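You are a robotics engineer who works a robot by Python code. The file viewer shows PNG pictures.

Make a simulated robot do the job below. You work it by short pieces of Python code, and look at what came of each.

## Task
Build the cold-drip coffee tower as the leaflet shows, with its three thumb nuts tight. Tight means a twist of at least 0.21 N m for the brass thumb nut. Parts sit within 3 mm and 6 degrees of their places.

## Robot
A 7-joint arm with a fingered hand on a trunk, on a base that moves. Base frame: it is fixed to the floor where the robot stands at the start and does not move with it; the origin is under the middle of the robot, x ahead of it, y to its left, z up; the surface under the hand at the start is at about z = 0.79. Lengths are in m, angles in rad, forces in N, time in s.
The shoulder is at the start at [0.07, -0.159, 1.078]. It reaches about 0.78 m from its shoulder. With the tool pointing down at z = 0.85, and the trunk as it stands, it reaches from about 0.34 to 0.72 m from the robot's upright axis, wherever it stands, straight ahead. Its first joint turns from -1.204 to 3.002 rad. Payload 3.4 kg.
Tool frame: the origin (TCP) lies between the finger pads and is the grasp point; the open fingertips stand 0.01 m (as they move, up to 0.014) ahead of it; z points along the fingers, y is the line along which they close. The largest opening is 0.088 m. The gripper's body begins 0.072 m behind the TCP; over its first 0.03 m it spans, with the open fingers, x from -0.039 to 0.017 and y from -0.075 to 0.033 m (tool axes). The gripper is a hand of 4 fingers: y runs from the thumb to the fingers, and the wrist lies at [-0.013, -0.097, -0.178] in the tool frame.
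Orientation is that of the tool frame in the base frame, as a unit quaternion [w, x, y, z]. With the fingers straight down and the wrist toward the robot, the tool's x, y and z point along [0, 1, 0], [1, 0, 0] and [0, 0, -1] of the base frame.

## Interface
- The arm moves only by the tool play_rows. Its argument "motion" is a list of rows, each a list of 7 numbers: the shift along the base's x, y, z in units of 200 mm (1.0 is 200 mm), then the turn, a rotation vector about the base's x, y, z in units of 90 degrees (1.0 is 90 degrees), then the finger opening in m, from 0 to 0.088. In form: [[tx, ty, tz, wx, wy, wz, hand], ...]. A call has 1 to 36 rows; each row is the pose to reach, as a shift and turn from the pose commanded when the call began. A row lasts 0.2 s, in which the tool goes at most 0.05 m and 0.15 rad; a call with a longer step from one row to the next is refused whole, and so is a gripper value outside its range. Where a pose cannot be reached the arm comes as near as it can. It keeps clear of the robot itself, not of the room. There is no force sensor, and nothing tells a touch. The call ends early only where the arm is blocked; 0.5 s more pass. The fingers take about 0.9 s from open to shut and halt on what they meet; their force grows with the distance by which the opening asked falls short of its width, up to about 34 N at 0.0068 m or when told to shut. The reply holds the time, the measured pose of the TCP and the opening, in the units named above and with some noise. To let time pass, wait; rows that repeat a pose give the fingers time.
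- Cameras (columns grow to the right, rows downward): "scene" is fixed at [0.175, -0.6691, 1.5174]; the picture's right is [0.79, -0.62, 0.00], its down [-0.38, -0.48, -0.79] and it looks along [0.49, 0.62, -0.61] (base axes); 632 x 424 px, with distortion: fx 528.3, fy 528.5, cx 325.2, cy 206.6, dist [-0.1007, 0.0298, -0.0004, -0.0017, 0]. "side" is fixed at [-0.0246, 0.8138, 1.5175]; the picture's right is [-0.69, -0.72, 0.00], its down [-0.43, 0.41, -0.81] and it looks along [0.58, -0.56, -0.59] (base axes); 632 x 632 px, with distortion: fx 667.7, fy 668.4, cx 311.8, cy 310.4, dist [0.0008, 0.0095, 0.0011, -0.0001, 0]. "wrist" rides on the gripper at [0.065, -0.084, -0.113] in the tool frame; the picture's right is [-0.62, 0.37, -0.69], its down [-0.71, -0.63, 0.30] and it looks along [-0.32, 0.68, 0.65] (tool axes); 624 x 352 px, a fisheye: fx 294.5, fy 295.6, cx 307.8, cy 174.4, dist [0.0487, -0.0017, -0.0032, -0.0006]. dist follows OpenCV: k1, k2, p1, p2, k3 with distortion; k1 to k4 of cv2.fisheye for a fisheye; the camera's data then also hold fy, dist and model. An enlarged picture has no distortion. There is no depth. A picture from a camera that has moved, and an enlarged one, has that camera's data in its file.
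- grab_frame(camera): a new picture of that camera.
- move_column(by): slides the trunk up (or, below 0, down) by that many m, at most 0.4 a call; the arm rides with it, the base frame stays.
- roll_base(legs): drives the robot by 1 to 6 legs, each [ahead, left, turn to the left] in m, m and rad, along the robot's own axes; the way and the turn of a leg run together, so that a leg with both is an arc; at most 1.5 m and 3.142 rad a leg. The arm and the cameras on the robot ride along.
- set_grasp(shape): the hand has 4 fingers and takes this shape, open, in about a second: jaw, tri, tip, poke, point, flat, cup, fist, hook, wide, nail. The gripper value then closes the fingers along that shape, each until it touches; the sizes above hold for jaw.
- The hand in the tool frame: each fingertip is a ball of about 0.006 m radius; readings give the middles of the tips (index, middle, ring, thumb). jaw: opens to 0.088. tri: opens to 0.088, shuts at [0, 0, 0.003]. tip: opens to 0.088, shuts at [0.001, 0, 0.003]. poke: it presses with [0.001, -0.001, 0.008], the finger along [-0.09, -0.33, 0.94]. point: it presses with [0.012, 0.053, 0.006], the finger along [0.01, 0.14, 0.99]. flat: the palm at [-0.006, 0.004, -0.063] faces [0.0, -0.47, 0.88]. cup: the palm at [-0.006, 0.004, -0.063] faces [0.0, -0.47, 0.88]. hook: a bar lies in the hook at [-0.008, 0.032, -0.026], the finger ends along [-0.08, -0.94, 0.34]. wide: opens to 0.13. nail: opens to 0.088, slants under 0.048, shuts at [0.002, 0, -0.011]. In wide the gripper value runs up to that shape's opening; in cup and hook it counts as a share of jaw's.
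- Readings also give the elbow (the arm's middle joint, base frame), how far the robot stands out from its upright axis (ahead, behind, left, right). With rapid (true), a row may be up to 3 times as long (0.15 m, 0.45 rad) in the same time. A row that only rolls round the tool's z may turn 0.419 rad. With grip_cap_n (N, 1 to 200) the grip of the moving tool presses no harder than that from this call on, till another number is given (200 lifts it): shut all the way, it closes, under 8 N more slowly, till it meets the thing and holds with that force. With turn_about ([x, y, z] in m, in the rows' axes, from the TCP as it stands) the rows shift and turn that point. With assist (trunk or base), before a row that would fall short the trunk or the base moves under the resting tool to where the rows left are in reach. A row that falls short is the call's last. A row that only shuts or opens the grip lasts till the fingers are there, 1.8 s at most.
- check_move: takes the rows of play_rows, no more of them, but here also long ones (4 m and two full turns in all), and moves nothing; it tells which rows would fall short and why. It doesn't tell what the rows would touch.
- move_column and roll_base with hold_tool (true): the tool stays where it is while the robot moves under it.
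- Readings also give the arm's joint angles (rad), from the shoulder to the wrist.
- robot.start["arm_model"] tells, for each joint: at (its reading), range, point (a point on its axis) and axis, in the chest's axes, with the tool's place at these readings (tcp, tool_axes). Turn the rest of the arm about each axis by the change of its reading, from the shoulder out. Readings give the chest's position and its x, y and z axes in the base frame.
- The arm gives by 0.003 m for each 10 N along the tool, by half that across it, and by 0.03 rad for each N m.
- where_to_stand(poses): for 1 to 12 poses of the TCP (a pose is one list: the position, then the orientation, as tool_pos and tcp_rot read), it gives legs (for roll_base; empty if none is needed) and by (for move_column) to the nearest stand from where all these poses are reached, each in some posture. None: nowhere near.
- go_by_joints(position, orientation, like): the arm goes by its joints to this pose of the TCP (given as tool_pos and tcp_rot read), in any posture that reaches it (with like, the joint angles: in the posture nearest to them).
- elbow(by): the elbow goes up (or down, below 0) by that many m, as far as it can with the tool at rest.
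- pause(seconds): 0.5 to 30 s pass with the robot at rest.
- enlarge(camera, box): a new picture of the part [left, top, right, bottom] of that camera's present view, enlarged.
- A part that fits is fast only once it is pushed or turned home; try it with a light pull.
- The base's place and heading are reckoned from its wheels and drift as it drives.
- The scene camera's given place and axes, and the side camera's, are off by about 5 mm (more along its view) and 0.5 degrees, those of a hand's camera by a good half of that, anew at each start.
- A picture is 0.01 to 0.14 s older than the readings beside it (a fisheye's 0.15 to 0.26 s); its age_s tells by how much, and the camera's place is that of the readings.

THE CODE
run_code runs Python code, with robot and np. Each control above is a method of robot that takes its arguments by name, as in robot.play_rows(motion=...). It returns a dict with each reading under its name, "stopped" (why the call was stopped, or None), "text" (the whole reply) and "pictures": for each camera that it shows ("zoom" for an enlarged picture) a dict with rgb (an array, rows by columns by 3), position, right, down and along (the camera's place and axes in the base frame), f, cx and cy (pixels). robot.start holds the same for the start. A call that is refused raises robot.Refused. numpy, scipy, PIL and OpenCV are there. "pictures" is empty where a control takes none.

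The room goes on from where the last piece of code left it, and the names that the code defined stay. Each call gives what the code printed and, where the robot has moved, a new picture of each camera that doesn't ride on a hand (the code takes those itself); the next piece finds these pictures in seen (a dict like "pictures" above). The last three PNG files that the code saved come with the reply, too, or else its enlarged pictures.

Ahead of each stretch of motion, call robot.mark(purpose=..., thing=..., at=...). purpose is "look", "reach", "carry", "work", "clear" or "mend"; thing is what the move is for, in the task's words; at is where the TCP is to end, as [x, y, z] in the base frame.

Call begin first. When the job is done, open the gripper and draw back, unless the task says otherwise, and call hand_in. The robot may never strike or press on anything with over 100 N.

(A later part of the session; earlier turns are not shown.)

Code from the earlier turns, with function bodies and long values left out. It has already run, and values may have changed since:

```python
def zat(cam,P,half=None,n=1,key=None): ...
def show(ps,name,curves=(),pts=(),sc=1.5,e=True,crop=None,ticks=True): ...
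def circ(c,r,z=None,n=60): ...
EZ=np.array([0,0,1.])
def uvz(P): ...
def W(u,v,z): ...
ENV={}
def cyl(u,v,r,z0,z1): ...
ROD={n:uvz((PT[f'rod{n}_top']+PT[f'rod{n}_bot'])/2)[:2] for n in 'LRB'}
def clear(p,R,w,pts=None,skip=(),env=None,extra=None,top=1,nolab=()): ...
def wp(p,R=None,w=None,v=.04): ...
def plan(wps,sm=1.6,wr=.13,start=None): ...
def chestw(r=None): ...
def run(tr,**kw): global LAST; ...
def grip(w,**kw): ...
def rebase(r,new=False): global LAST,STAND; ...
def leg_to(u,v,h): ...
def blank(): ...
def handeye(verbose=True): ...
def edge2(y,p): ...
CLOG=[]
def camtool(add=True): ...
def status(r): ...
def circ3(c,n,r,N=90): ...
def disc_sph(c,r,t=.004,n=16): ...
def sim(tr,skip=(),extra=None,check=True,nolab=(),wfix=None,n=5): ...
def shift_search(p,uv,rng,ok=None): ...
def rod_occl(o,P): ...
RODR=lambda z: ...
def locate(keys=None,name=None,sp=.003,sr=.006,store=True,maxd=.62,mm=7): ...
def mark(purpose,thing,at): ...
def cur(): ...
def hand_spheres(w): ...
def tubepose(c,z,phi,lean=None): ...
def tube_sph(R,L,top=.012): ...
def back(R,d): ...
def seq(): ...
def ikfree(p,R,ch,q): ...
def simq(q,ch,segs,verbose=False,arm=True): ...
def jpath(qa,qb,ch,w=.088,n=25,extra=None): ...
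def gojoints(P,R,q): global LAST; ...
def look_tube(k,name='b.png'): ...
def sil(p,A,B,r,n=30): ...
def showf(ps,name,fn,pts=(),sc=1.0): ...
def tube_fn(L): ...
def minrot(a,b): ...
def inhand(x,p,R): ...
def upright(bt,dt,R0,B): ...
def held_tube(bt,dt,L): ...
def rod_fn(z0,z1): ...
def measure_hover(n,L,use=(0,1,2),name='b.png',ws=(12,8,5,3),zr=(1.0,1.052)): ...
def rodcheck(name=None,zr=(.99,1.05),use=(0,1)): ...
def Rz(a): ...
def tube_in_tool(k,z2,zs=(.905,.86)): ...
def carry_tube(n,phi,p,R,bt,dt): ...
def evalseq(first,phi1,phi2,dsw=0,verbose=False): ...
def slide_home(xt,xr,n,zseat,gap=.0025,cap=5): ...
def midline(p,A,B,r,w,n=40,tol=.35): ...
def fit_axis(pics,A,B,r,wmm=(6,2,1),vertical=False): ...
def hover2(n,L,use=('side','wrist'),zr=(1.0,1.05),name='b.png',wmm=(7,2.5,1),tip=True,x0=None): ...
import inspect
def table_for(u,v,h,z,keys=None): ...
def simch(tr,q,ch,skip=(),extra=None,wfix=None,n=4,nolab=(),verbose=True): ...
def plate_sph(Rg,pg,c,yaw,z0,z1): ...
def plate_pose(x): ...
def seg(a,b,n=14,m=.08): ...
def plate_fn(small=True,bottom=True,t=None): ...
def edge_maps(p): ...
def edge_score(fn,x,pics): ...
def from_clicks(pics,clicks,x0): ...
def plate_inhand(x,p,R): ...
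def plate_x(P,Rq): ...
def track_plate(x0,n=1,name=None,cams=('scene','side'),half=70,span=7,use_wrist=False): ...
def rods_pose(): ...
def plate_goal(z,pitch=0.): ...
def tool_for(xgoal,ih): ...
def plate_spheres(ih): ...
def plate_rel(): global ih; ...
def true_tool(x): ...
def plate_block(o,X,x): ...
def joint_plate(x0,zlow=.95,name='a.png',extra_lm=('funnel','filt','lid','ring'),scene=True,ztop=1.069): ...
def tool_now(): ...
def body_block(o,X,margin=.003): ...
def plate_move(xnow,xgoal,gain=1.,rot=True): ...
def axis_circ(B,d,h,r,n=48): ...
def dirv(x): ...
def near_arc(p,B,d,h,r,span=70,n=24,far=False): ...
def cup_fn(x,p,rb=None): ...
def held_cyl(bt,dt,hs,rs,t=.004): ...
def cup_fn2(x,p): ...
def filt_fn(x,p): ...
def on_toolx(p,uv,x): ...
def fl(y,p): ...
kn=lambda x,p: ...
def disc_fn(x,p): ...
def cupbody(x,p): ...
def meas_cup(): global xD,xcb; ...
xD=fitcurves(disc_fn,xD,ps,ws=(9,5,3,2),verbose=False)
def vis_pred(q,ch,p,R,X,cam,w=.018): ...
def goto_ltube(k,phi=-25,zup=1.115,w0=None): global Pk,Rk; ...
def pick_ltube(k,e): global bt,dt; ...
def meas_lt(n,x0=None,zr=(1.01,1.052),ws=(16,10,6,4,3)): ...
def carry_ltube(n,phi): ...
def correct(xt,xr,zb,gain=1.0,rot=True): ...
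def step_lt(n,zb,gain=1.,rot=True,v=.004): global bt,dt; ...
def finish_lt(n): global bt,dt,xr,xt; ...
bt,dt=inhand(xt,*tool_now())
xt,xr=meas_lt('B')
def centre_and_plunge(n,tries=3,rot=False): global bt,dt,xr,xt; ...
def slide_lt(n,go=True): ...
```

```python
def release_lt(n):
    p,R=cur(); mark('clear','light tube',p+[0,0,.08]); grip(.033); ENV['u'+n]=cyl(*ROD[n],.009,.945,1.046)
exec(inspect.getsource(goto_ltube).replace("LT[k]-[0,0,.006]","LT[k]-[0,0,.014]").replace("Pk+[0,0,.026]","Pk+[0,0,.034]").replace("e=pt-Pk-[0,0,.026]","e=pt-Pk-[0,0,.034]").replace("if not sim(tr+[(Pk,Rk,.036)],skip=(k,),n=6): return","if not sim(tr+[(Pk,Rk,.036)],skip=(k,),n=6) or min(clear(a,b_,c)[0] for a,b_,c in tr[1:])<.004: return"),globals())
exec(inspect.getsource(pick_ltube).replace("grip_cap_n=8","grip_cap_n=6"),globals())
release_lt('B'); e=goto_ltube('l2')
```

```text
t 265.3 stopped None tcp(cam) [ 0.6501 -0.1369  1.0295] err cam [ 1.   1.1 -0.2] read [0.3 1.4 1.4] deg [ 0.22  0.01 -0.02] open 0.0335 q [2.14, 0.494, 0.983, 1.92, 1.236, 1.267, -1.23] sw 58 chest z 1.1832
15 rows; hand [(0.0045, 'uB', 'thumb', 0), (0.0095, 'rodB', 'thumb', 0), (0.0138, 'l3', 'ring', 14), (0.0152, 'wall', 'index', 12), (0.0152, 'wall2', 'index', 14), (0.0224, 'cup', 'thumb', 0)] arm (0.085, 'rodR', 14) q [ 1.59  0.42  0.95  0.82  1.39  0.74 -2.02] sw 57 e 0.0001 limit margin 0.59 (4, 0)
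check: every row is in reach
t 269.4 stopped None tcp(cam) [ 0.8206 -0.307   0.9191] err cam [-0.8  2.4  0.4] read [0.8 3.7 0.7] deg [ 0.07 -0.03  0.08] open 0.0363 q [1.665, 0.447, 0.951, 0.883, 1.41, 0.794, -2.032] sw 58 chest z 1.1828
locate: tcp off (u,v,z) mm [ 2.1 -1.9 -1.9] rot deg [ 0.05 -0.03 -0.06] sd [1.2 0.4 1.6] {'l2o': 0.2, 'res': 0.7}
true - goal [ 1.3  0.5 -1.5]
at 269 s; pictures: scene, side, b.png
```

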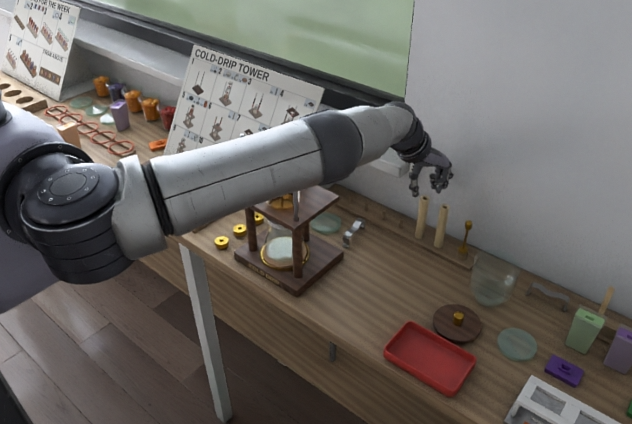

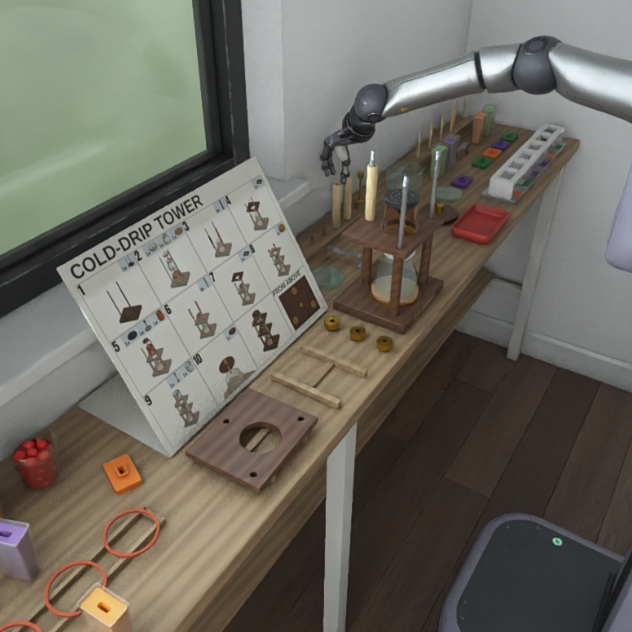

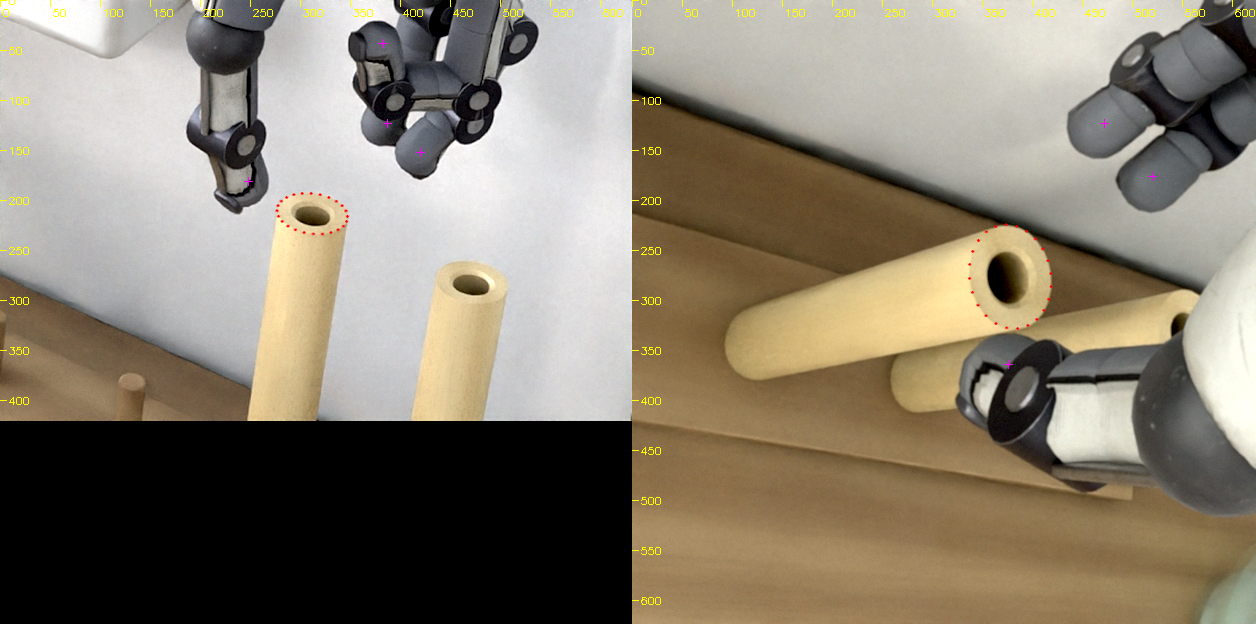

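```python
pick_ltube('l2',e)
if abs(np.degrees(np.arccos(-dt[2])))<8: xt,xr=carry_ltube('L',-25)
```

```text
t 270.8 stopped None tcp(cam) [ 0.8206 -0.3067  0.8839] err cam [-0.   3.  -0.8] read [ 0.7  2.1 -0.2] deg [-0.05 -0.02  0.02] open 0.0308 q [1.59, 0.419, 0.941, 0.826, 1.395, 0.738, -2.014] sw 57 chest z 1.1828
t 272.3 stopped None tcp(cam) [ 0.8205 -0.3066  0.8844] err cam [-0.1  3.1 -0.3] read [0.6 2.3 0.3] deg [-0.06 -0.02  0.01] open 0.013 q [1.593, 0.421, 0.939, 0.829, 1.393, 0.74, -2.011] sw 56 chest z 1.1828
[[0.0066, 0.0085, 0.0032], [-0.0072, 0.0091, 0.0026], [-0.0206, -0.0052, -0.0485], [0.0012, -0.0139, 0.0017]]
t 273.8 stopped None tcp(cam) [ 0.8204 -0.3084  0.9243] err cam [-0.2  1.3 -0.4] read [ 0.3  2.  -0.7] deg [-0.02 -0.02  0.15] open 0.0091 q [1.682, 0.457, 0.948, 0.904, 1.412, 0.803, -2.032] sw 58 chest z 1.1828
[[0.007, 0.0088, 0.0042], [-0.0075, 0.0099, 0.0051], [-0.0211, -0.0042, -0.0545], [-0.0005, -0.0142, 0.0019]]
tube [ 0.8196 -0.3085  0.8377] [-0.758  -0.6468  0.    ] in hand [-0.0004 -0.0006  0.0866] [-0.016  -0.0069 -0.9998]
16 rows; hand [(0.01, 'rodL', 'held', 15), (0.021, 'wall', 'index', 0), (0.0228, 'rodB', 'held', 10), (0.0265, 'l3', 'held', 0), (0.0312, 'wall2', 'index', 0)] arm (0.107, 'wall', 0) q [ 2.46  0.38  1.22  1.93  1.73  1.52 -1.32] sw 50 e 0.0 limit margin 0.46 (6, 13)
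check: every row is in reach
t 278.1 stopped None tcp(cam) [ 0.5587 -0.0755  1.1692] err cam [ 0.6  0.7 -0.4] read [ 1.   1.8 -0.9] deg [ 0.13  0.22 -0.02] open 0.0091 q [2.436, 0.384, 1.239, 1.92, 1.721, 1.543, -1.319] sw 52 chest z 1.1826
foot - rod top mm [-2.83  3.27 12.14] tilt deg [0.69 0.36] rod seen-known [0.1 0.1]
at 278 s; pictures: scene, side, a.png
```

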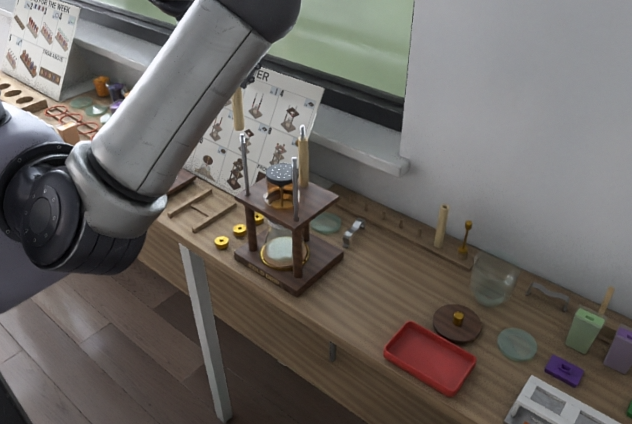

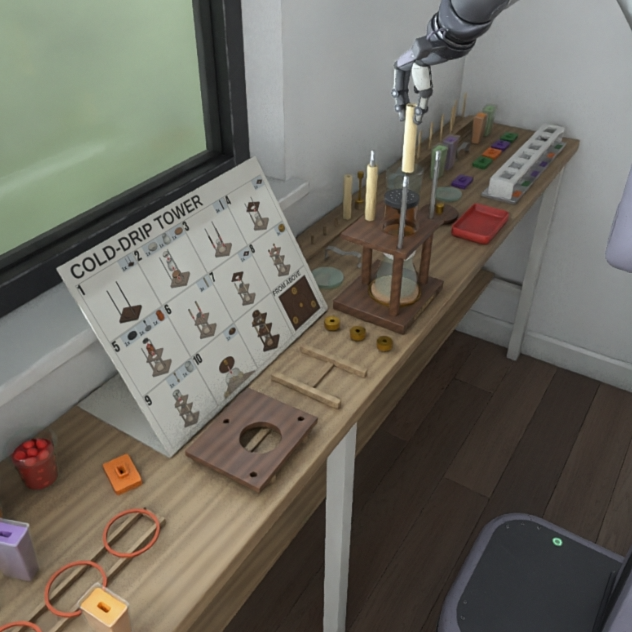

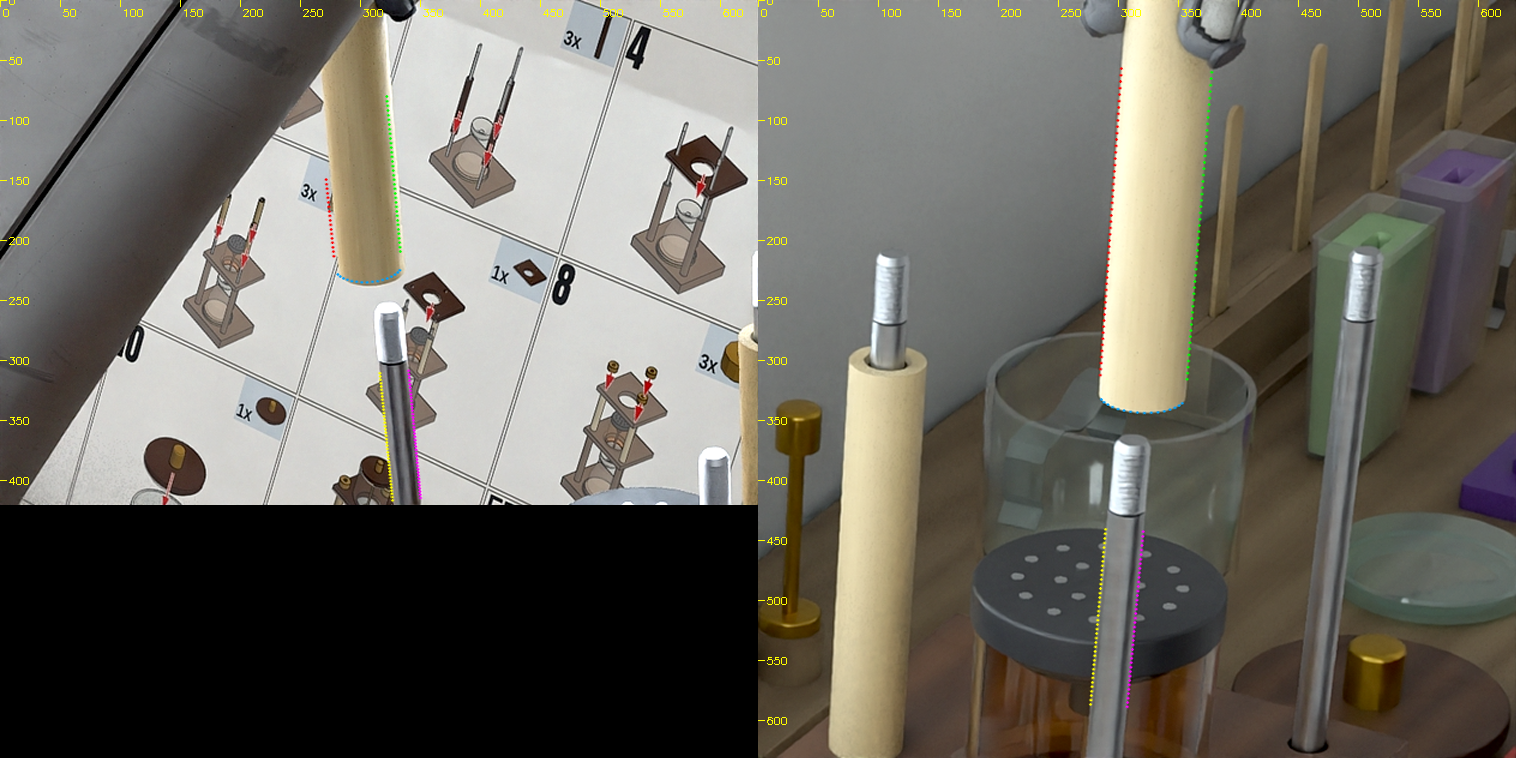

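```python
print(centre_and_plunge('L',tries=3))
```

```text
t 279.1 stopped None tcp(cam) [ 0.56   -0.077   1.1589] err cam [-0.9  2.5 -0.8] read [-0.2  0.7 -0.4] deg [0.08 0.21 0.13] open 0.0091 q [2.424, 0.391, 1.223, 1.941, 1.7, 1.525, -1.304] sw 52 chest z 1.1826
[[0.007, 0.0088, 0.0042], [-0.0075, 0.0099, 0.0051], [-0.021, -0.0042, -0.0555], [-0.0005, -0.0142, 0.0019]]
foot - rod top mm [-1.13  0.6   1.97] tilt deg [0.84 0.06] rod seen-known [0.1 0.1]
t 280.0 stopped None tcp(cam) [ 0.562  -0.078   1.1512] err cam [ 0.4  1.8 -0.4] read [-0.2  1.1  0.5] deg [ 0.21  0.14 -0.14] open 0.0091 q [2.414, 0.391, 1.213, 1.951, 1.686, 1.513, -1.29] sw 52 chest z 1.1826
[[0.007, 0.0088, 0.0042], [-0.0075, 0.0099, 0.0051], [-0.021, -0.0042, -0.0555], [-0.0005, -0.0142, 0.0019]]
foot - rod top mm [ 0.52 -1.25 -5.89] tilt deg [0.02 1.76] rod seen-known [0.  0.1]
True
at 280 s; pictures: scene, side, a.png
```

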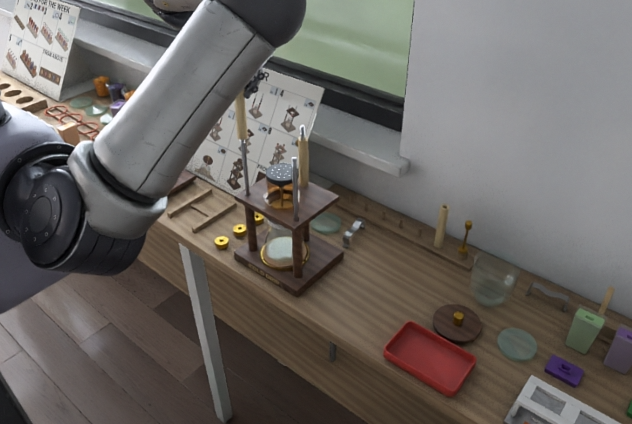

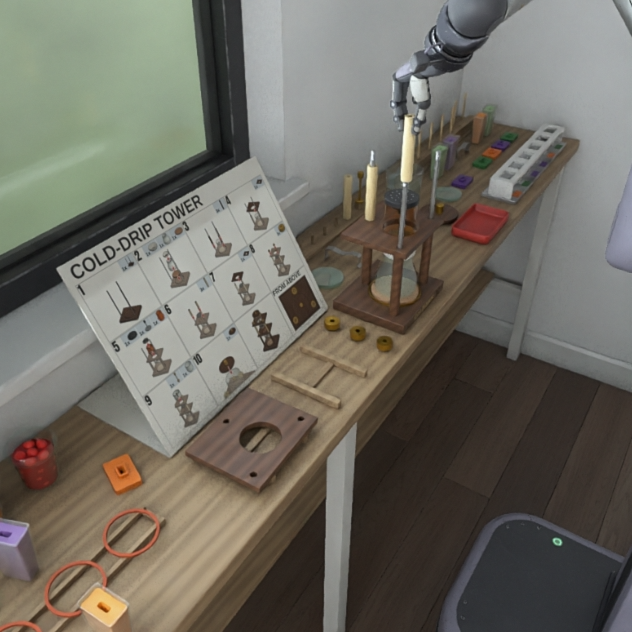

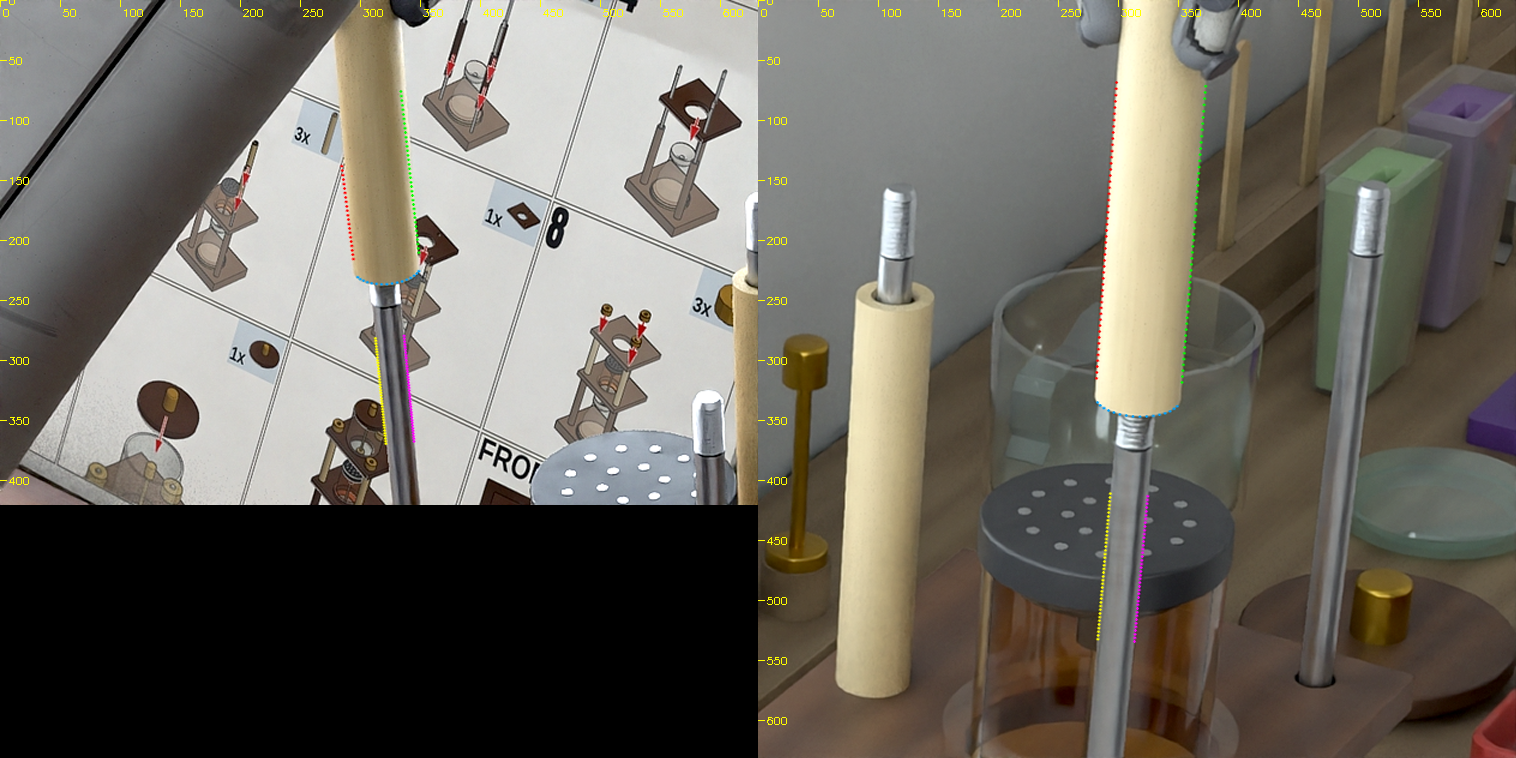

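```python
xt[3:5]=np.radians(W(.4,.9,0))[:2]; xt[:2]=xr+W(.0002,-.0006,0)[:2]
slide_lt('L')
```

```text
12 rows; hand [(-0.001, 'rodL', 'thumb', 7), (0.0196, 'cup', 'middle', 11), (0.0541, 'uB', 'middle', 11), (0.0572, 'rodB', 'middle', 9), (0.0702, 'rodR', 'ring', 11)] arm (0.117, 'rodL', 11) q [ 2.24  0.34  1.04  2.1   1.42  1.35 -1.  ] sw 52 e 0.0 limit margin 0.41 (4, 11)
check: every row is in reach
palm/ring to rod (0.0116, 'r', 'ring')
t 282.7 stopped None tcp(cam) [ 0.5603 -0.0773  1.0316] err cam [-0.5  3.3  0.1] read [-0.5  3.  -0.6] deg [-0.18 -0.01  0.07] open 0.01 q [2.241, 0.325, 1.037, 2.098, 1.426, 1.346, -1.0] sw 51 chest z 1.1835
[[0.0081, 0.0082, 0.0039], [-0.0075, 0.0074, 0.0028], [-0.021, -0.0042, -0.0555], [0.0005, -0.0153, 0.0025]]
at 283 s; pictures: scene, side, b.png
```

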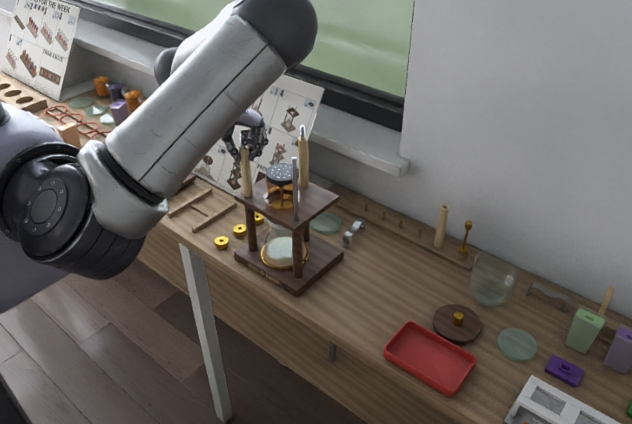

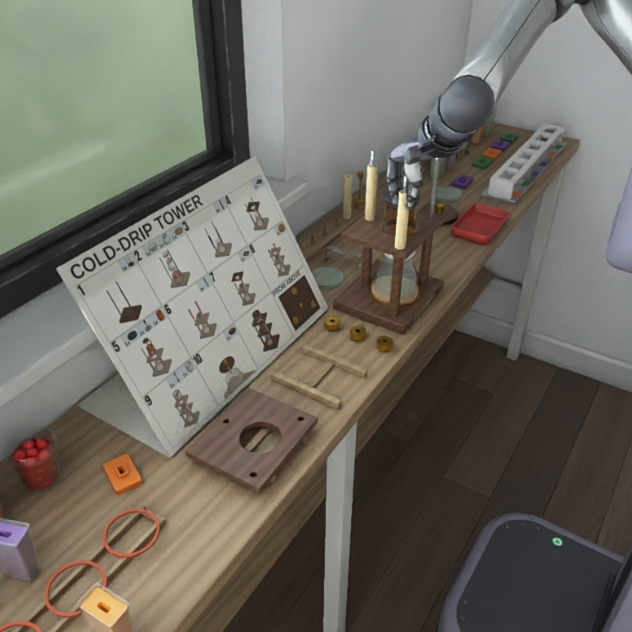

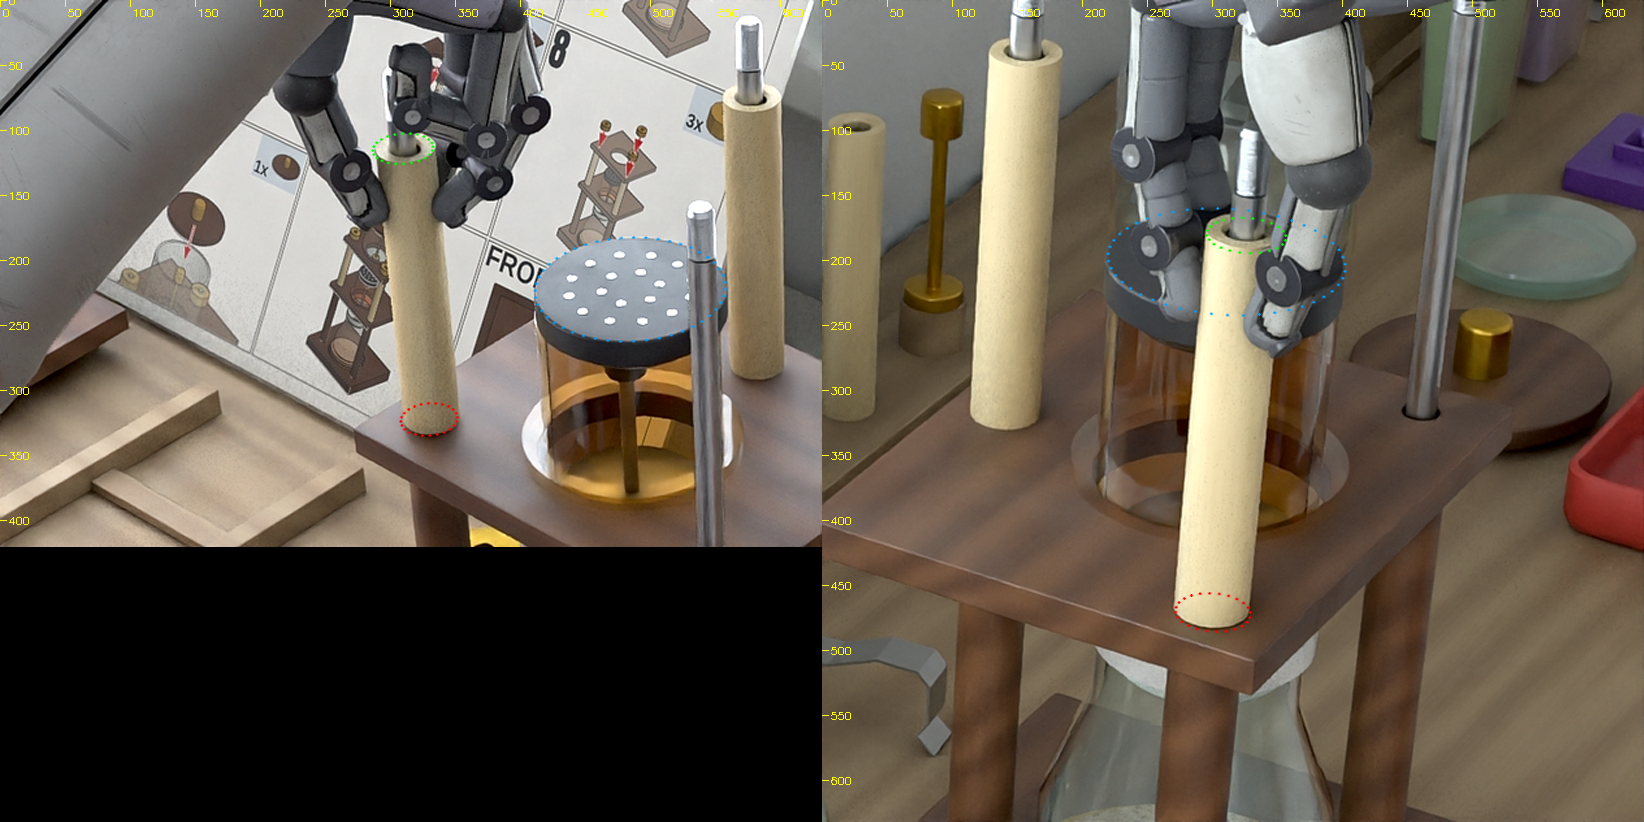

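```python
p,R=cur(); mark('clear','light tube',p+[0,0,.08]); run([(p+W(-.002,.001,0),R,.035)]); ENV['uL']=cyl(*ROD['L'],.009,.945,1.046)
e=goto_ltube('l3',zup=1.13)
if e is not None and np.linalg.norm(e[:2])<.004:
    pick_ltube('l3',e)
    if abs(np.degrees(np.arccos(-dt[2])))<8: xt,xr=carry_ltube('R',-30)
```

```text
t 283.4 stopped None tcp(cam) [ 0.5586 -0.0787  1.0304] err cam [-0.2  0.9 -1.2] read [-0.3  2.2 -0.3] deg [-0.12 -0.02 -0.08] open 0.0151 q [2.243, 0.321, 1.038, 2.105, 1.426, 1.349, -0.993] sw 51 chest z 1.1822
18 rows; hand [(0.0047, 'uL', 'thumb', 0), (0.0097, 'rodL', 'thumb', 0), (0.0151, 'wall', 'index', 15), (0.0151, 'wall2', 'index', 17), (0.0228, 'cup', 'middle', 0), (0.0272, 'valve', 'middle', 17)] arm (0.104, 'wall', 15) q [ 1.57  0.48  0.94  0.75  1.49  0.69 -2.18] sw 56 e 0.0001 limit margin 0.4 (4, 0)
check: every row is in reach
t 287.8 stopped None tcp(cam) [ 0.8217 -0.3538  0.9171] err cam [ 0.2  1.7 -1.5] read [ 0.2  1.4 -1.6] deg [0.2  0.14 0.02] open 0.0359 q [1.66, 0.506, 0.932, 0.827, 1.497, 0.742, -2.169] sw 57 chest z 1.1824
locate: tcp off (u,v,z) mm [ 0.2 -1.2  0.4] rot deg [-0.03 -0.01 -0.01] sd [1.3 1.4 2. ] {'l3o': 0.0}
true - goal [ 0.4  0.6 -1.1]
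t 289.4 stopped None tcp(cam) [ 0.8222 -0.3543  0.8841] err cam [ 0.9  1.6 -0.4] read [-0.1  0.6 -0.8] deg [ 0.27  0.09 -0.03] open 0.0305 q [1.58, 0.475, 0.93, 0.757, 1.496, 0.688, -2.168] sw 56 chest z 1.1824
t 290.9 stopped None tcp(cam) [ 0.8222 -0.3543  0.8842] err cam [ 1.   1.6 -0.4] read [-0.1  0.6 -0.8] deg [ 0.27  0.1  -0.03] open 0.0106 q [1.58, 0.475, 0.93, 0.757, 1.496, 0.688, -2.168] sw 56 chest z 1.1824
[[0.0075, 0.0099, 0.0041], [-0.0076, 0.011, 0.0023], [-0.0207, -0.006, -0.0479], [-0.0002, -0.0129, 0.0014]]
t 292.3 stopped None tcp(cam) [ 0.8212 -0.3551  0.9238] err cam [-0.   0.8 -0.7] read [-0.5  2.1 -0.8] deg [ 0.17  0.03 -0.03] open 0.0103 q [1.677, 0.518, 0.929, 0.85, 1.494, 0.75, -2.166] sw 57 chest z 1.1824
[[0.0074, 0.0089, 0.0047], [-0.0077, 0.0098, 0.0032], [-0.0207, -0.0035, -0.0536], [-0.0002, -0.0129, 0.0014]]
tube [ 0.8184 -0.3563  0.8377] [ 0.7864 -0.1375  0.    ] in hand [-0.0025 -0.0019  0.0861] [ 0.0061  0.0117 -0.9999]
15 rows; hand [(0.01, 'rodR', 'held', 14), (0.0203, 'wall', 'index', 0), (0.0306, 'wall2', 'index', 0), (0.0359, 'valve', 'held', 0), (0.0511, 'strip', 'held', 0)] arm (0.106, 'wall', 0) q [ 2.59  0.75  1.04  2.13  1.63  1.52 -1.42] sw 59 e 0.0001 limit margin 0.36 (1, 12)
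check: every row is in reach
t 296.4 stopped None tcp(cam) [ 0.5567 -0.1939  1.1674] err cam [-2.4  2.1 -1.8] read [-1.3  1.9  0.2] deg [-0.02  0.18  0.1 ] open 0.0102 q [2.571, 0.752, 1.065, 2.133, 1.628, 1.529, -1.414] sw 60 chest z 1.1827
foot - rod top mm [-1.83  2.3  11.43] tilt deg [0.15 0.75] rod seen-known [ 0.1 -0.1]
at 296 s; pictures: scene, side, b.png, a.png
```

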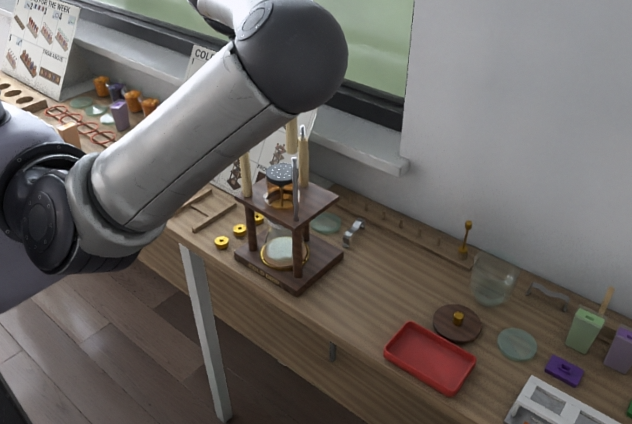

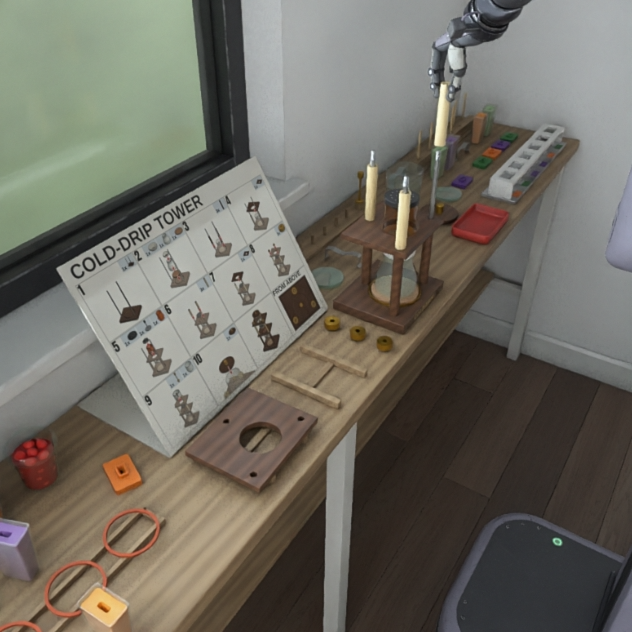

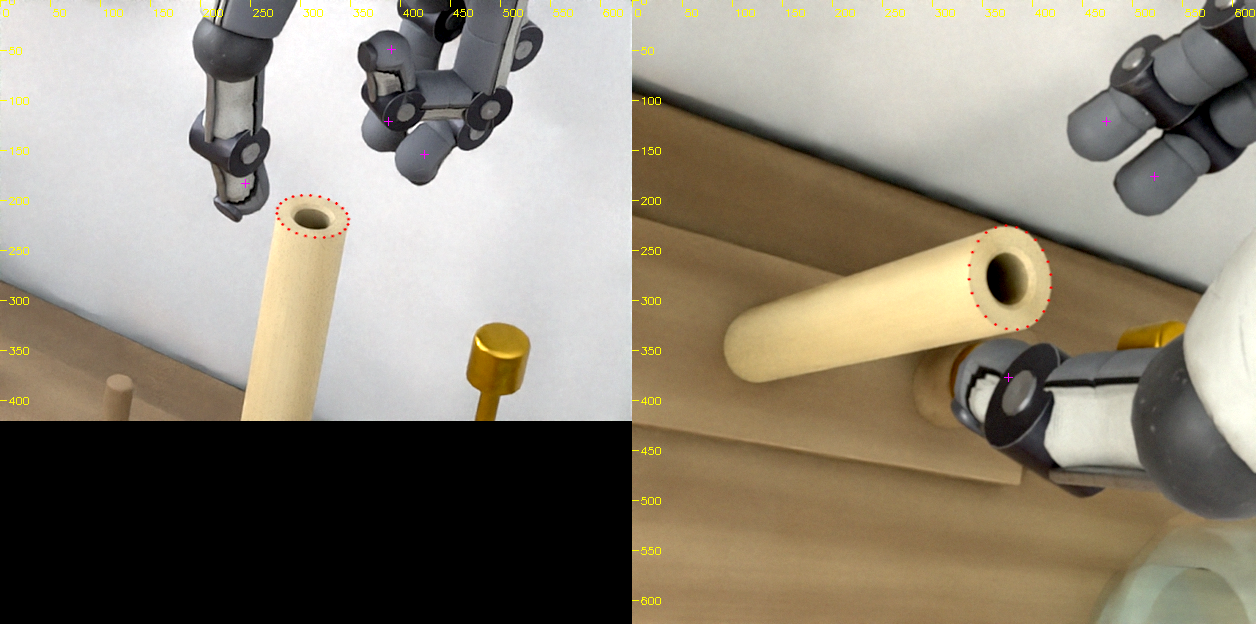

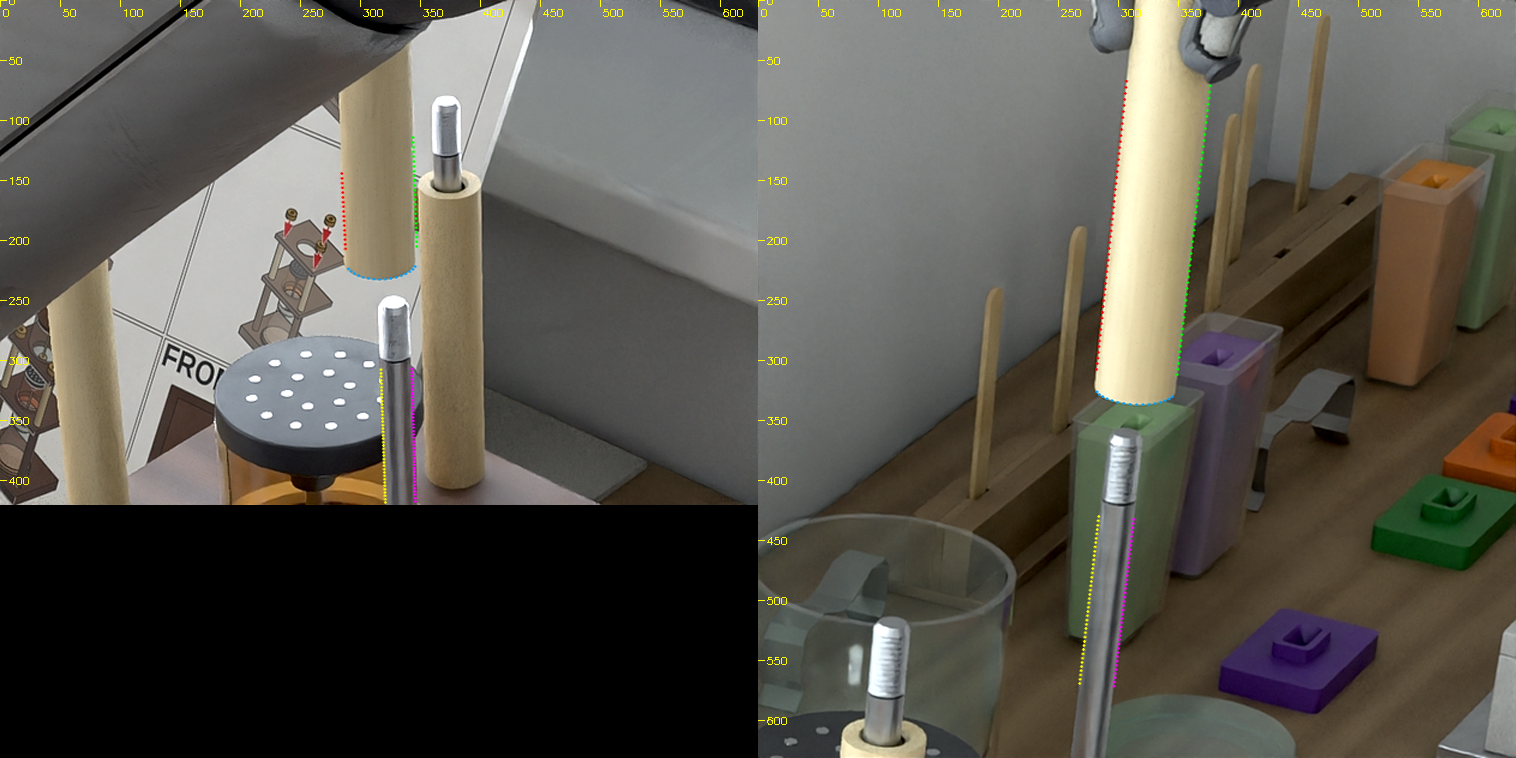

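```python
ok=centre_and_plunge('R',tries=3)
if ok and xt[2]<1.0695 and np.linalg.norm(xt[:2]-xr)<.0016 and abs(uvz(CLOG[-1][1])[2])<.002 and abs(np.degrees(np.hypot(xt[3],xt[4])))<5:
    shutil=__import__('shutil'); shutil.copy('a.png','c.png')
    xt[:2]=(xt[:2]+xr)/2; slide_lt('R')
```

```text
t 297.6 stopped None tcp(cam) [ 0.5609 -0.1971  1.1605] err cam [-0.   1.3  0.6] read [ 0.2  2.9 -1.8] deg [-0.08  0.08  0.06] open 0.0102 q [2.539, 0.766, 1.068, 2.145, 1.595, 1.527, -1.403] sw 61 chest z 1.1823
[[0.0078, 0.0082, 0.0044], [-0.0077, 0.0098, 0.0032], [-0.021, -0.0039, -0.0555], [-0.0002, -0.0129, 0.0014]]
foot - rod top mm [0.72 0.24 2.  ] tilt deg [-0.71  2.93] rod seen-known [ 0.  -0.2]
t 298.4 stopped None tcp(cam) [ 0.5601 -0.1964  1.1517] err cam [-0.4  2.1 -0.2] read [0.  1.6 0.5] deg [0.03 0.1  0.12] open 0.0097 q [2.531, 0.77, 1.059, 2.161, 1.58, 1.52, -1.388] sw 61 chest z 1.1823
[[0.0069, 0.0084, 0.0042], [-0.0077, 0.0098, 0.0032], [-0.021, -0.0039, -0.0555], [-0.0005, -0.013, 0.0027]]
foot - rod top mm [ 0.02 -1.11 -4.86] tilt deg [-0.2   2.08] rod seen-known [ 0.  -0.2]
13 rows; hand [(-0.0002, 'rodR', 'thumb', 8), (0.0354, 'cup', 'index', 12), (0.0739, 'plate1', 'middle', 12), (0.0746, 'rodL', 'cam', 12), (0.0763, 'uB', 'index', 12)] arm (0.117, 'rodR', 12) q [ 2.32  0.79  0.88  2.31  1.25  1.35 -1.13] sw 61 e 0.0 limit margin 0.21 (4, 12)
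check: every row is in reach
palm/ring to rod (0.0134, 'r', 'ring')
t 301.6 stopped None tcp(cam) [ 0.5593 -0.1979  1.0312] err cam [-1.4  3.1  0.5] read [-0.7  3.4  0.5] deg [-0.19  0.13  0.05] open 0.0099 q [2.325, 0.764, 0.876, 2.307, 1.258, 1.346, -1.114] sw 60 chest z 1.1831
[[0.0069, 0.0084, 0.0042], [-0.0083, 0.0097, 0.0029], [-0.021, -0.0039, -0.0555], [-0.0003, -0.0144, 0.0027]]
at 302 s; pictures: scene, side, a.png, c.png, b.png
```

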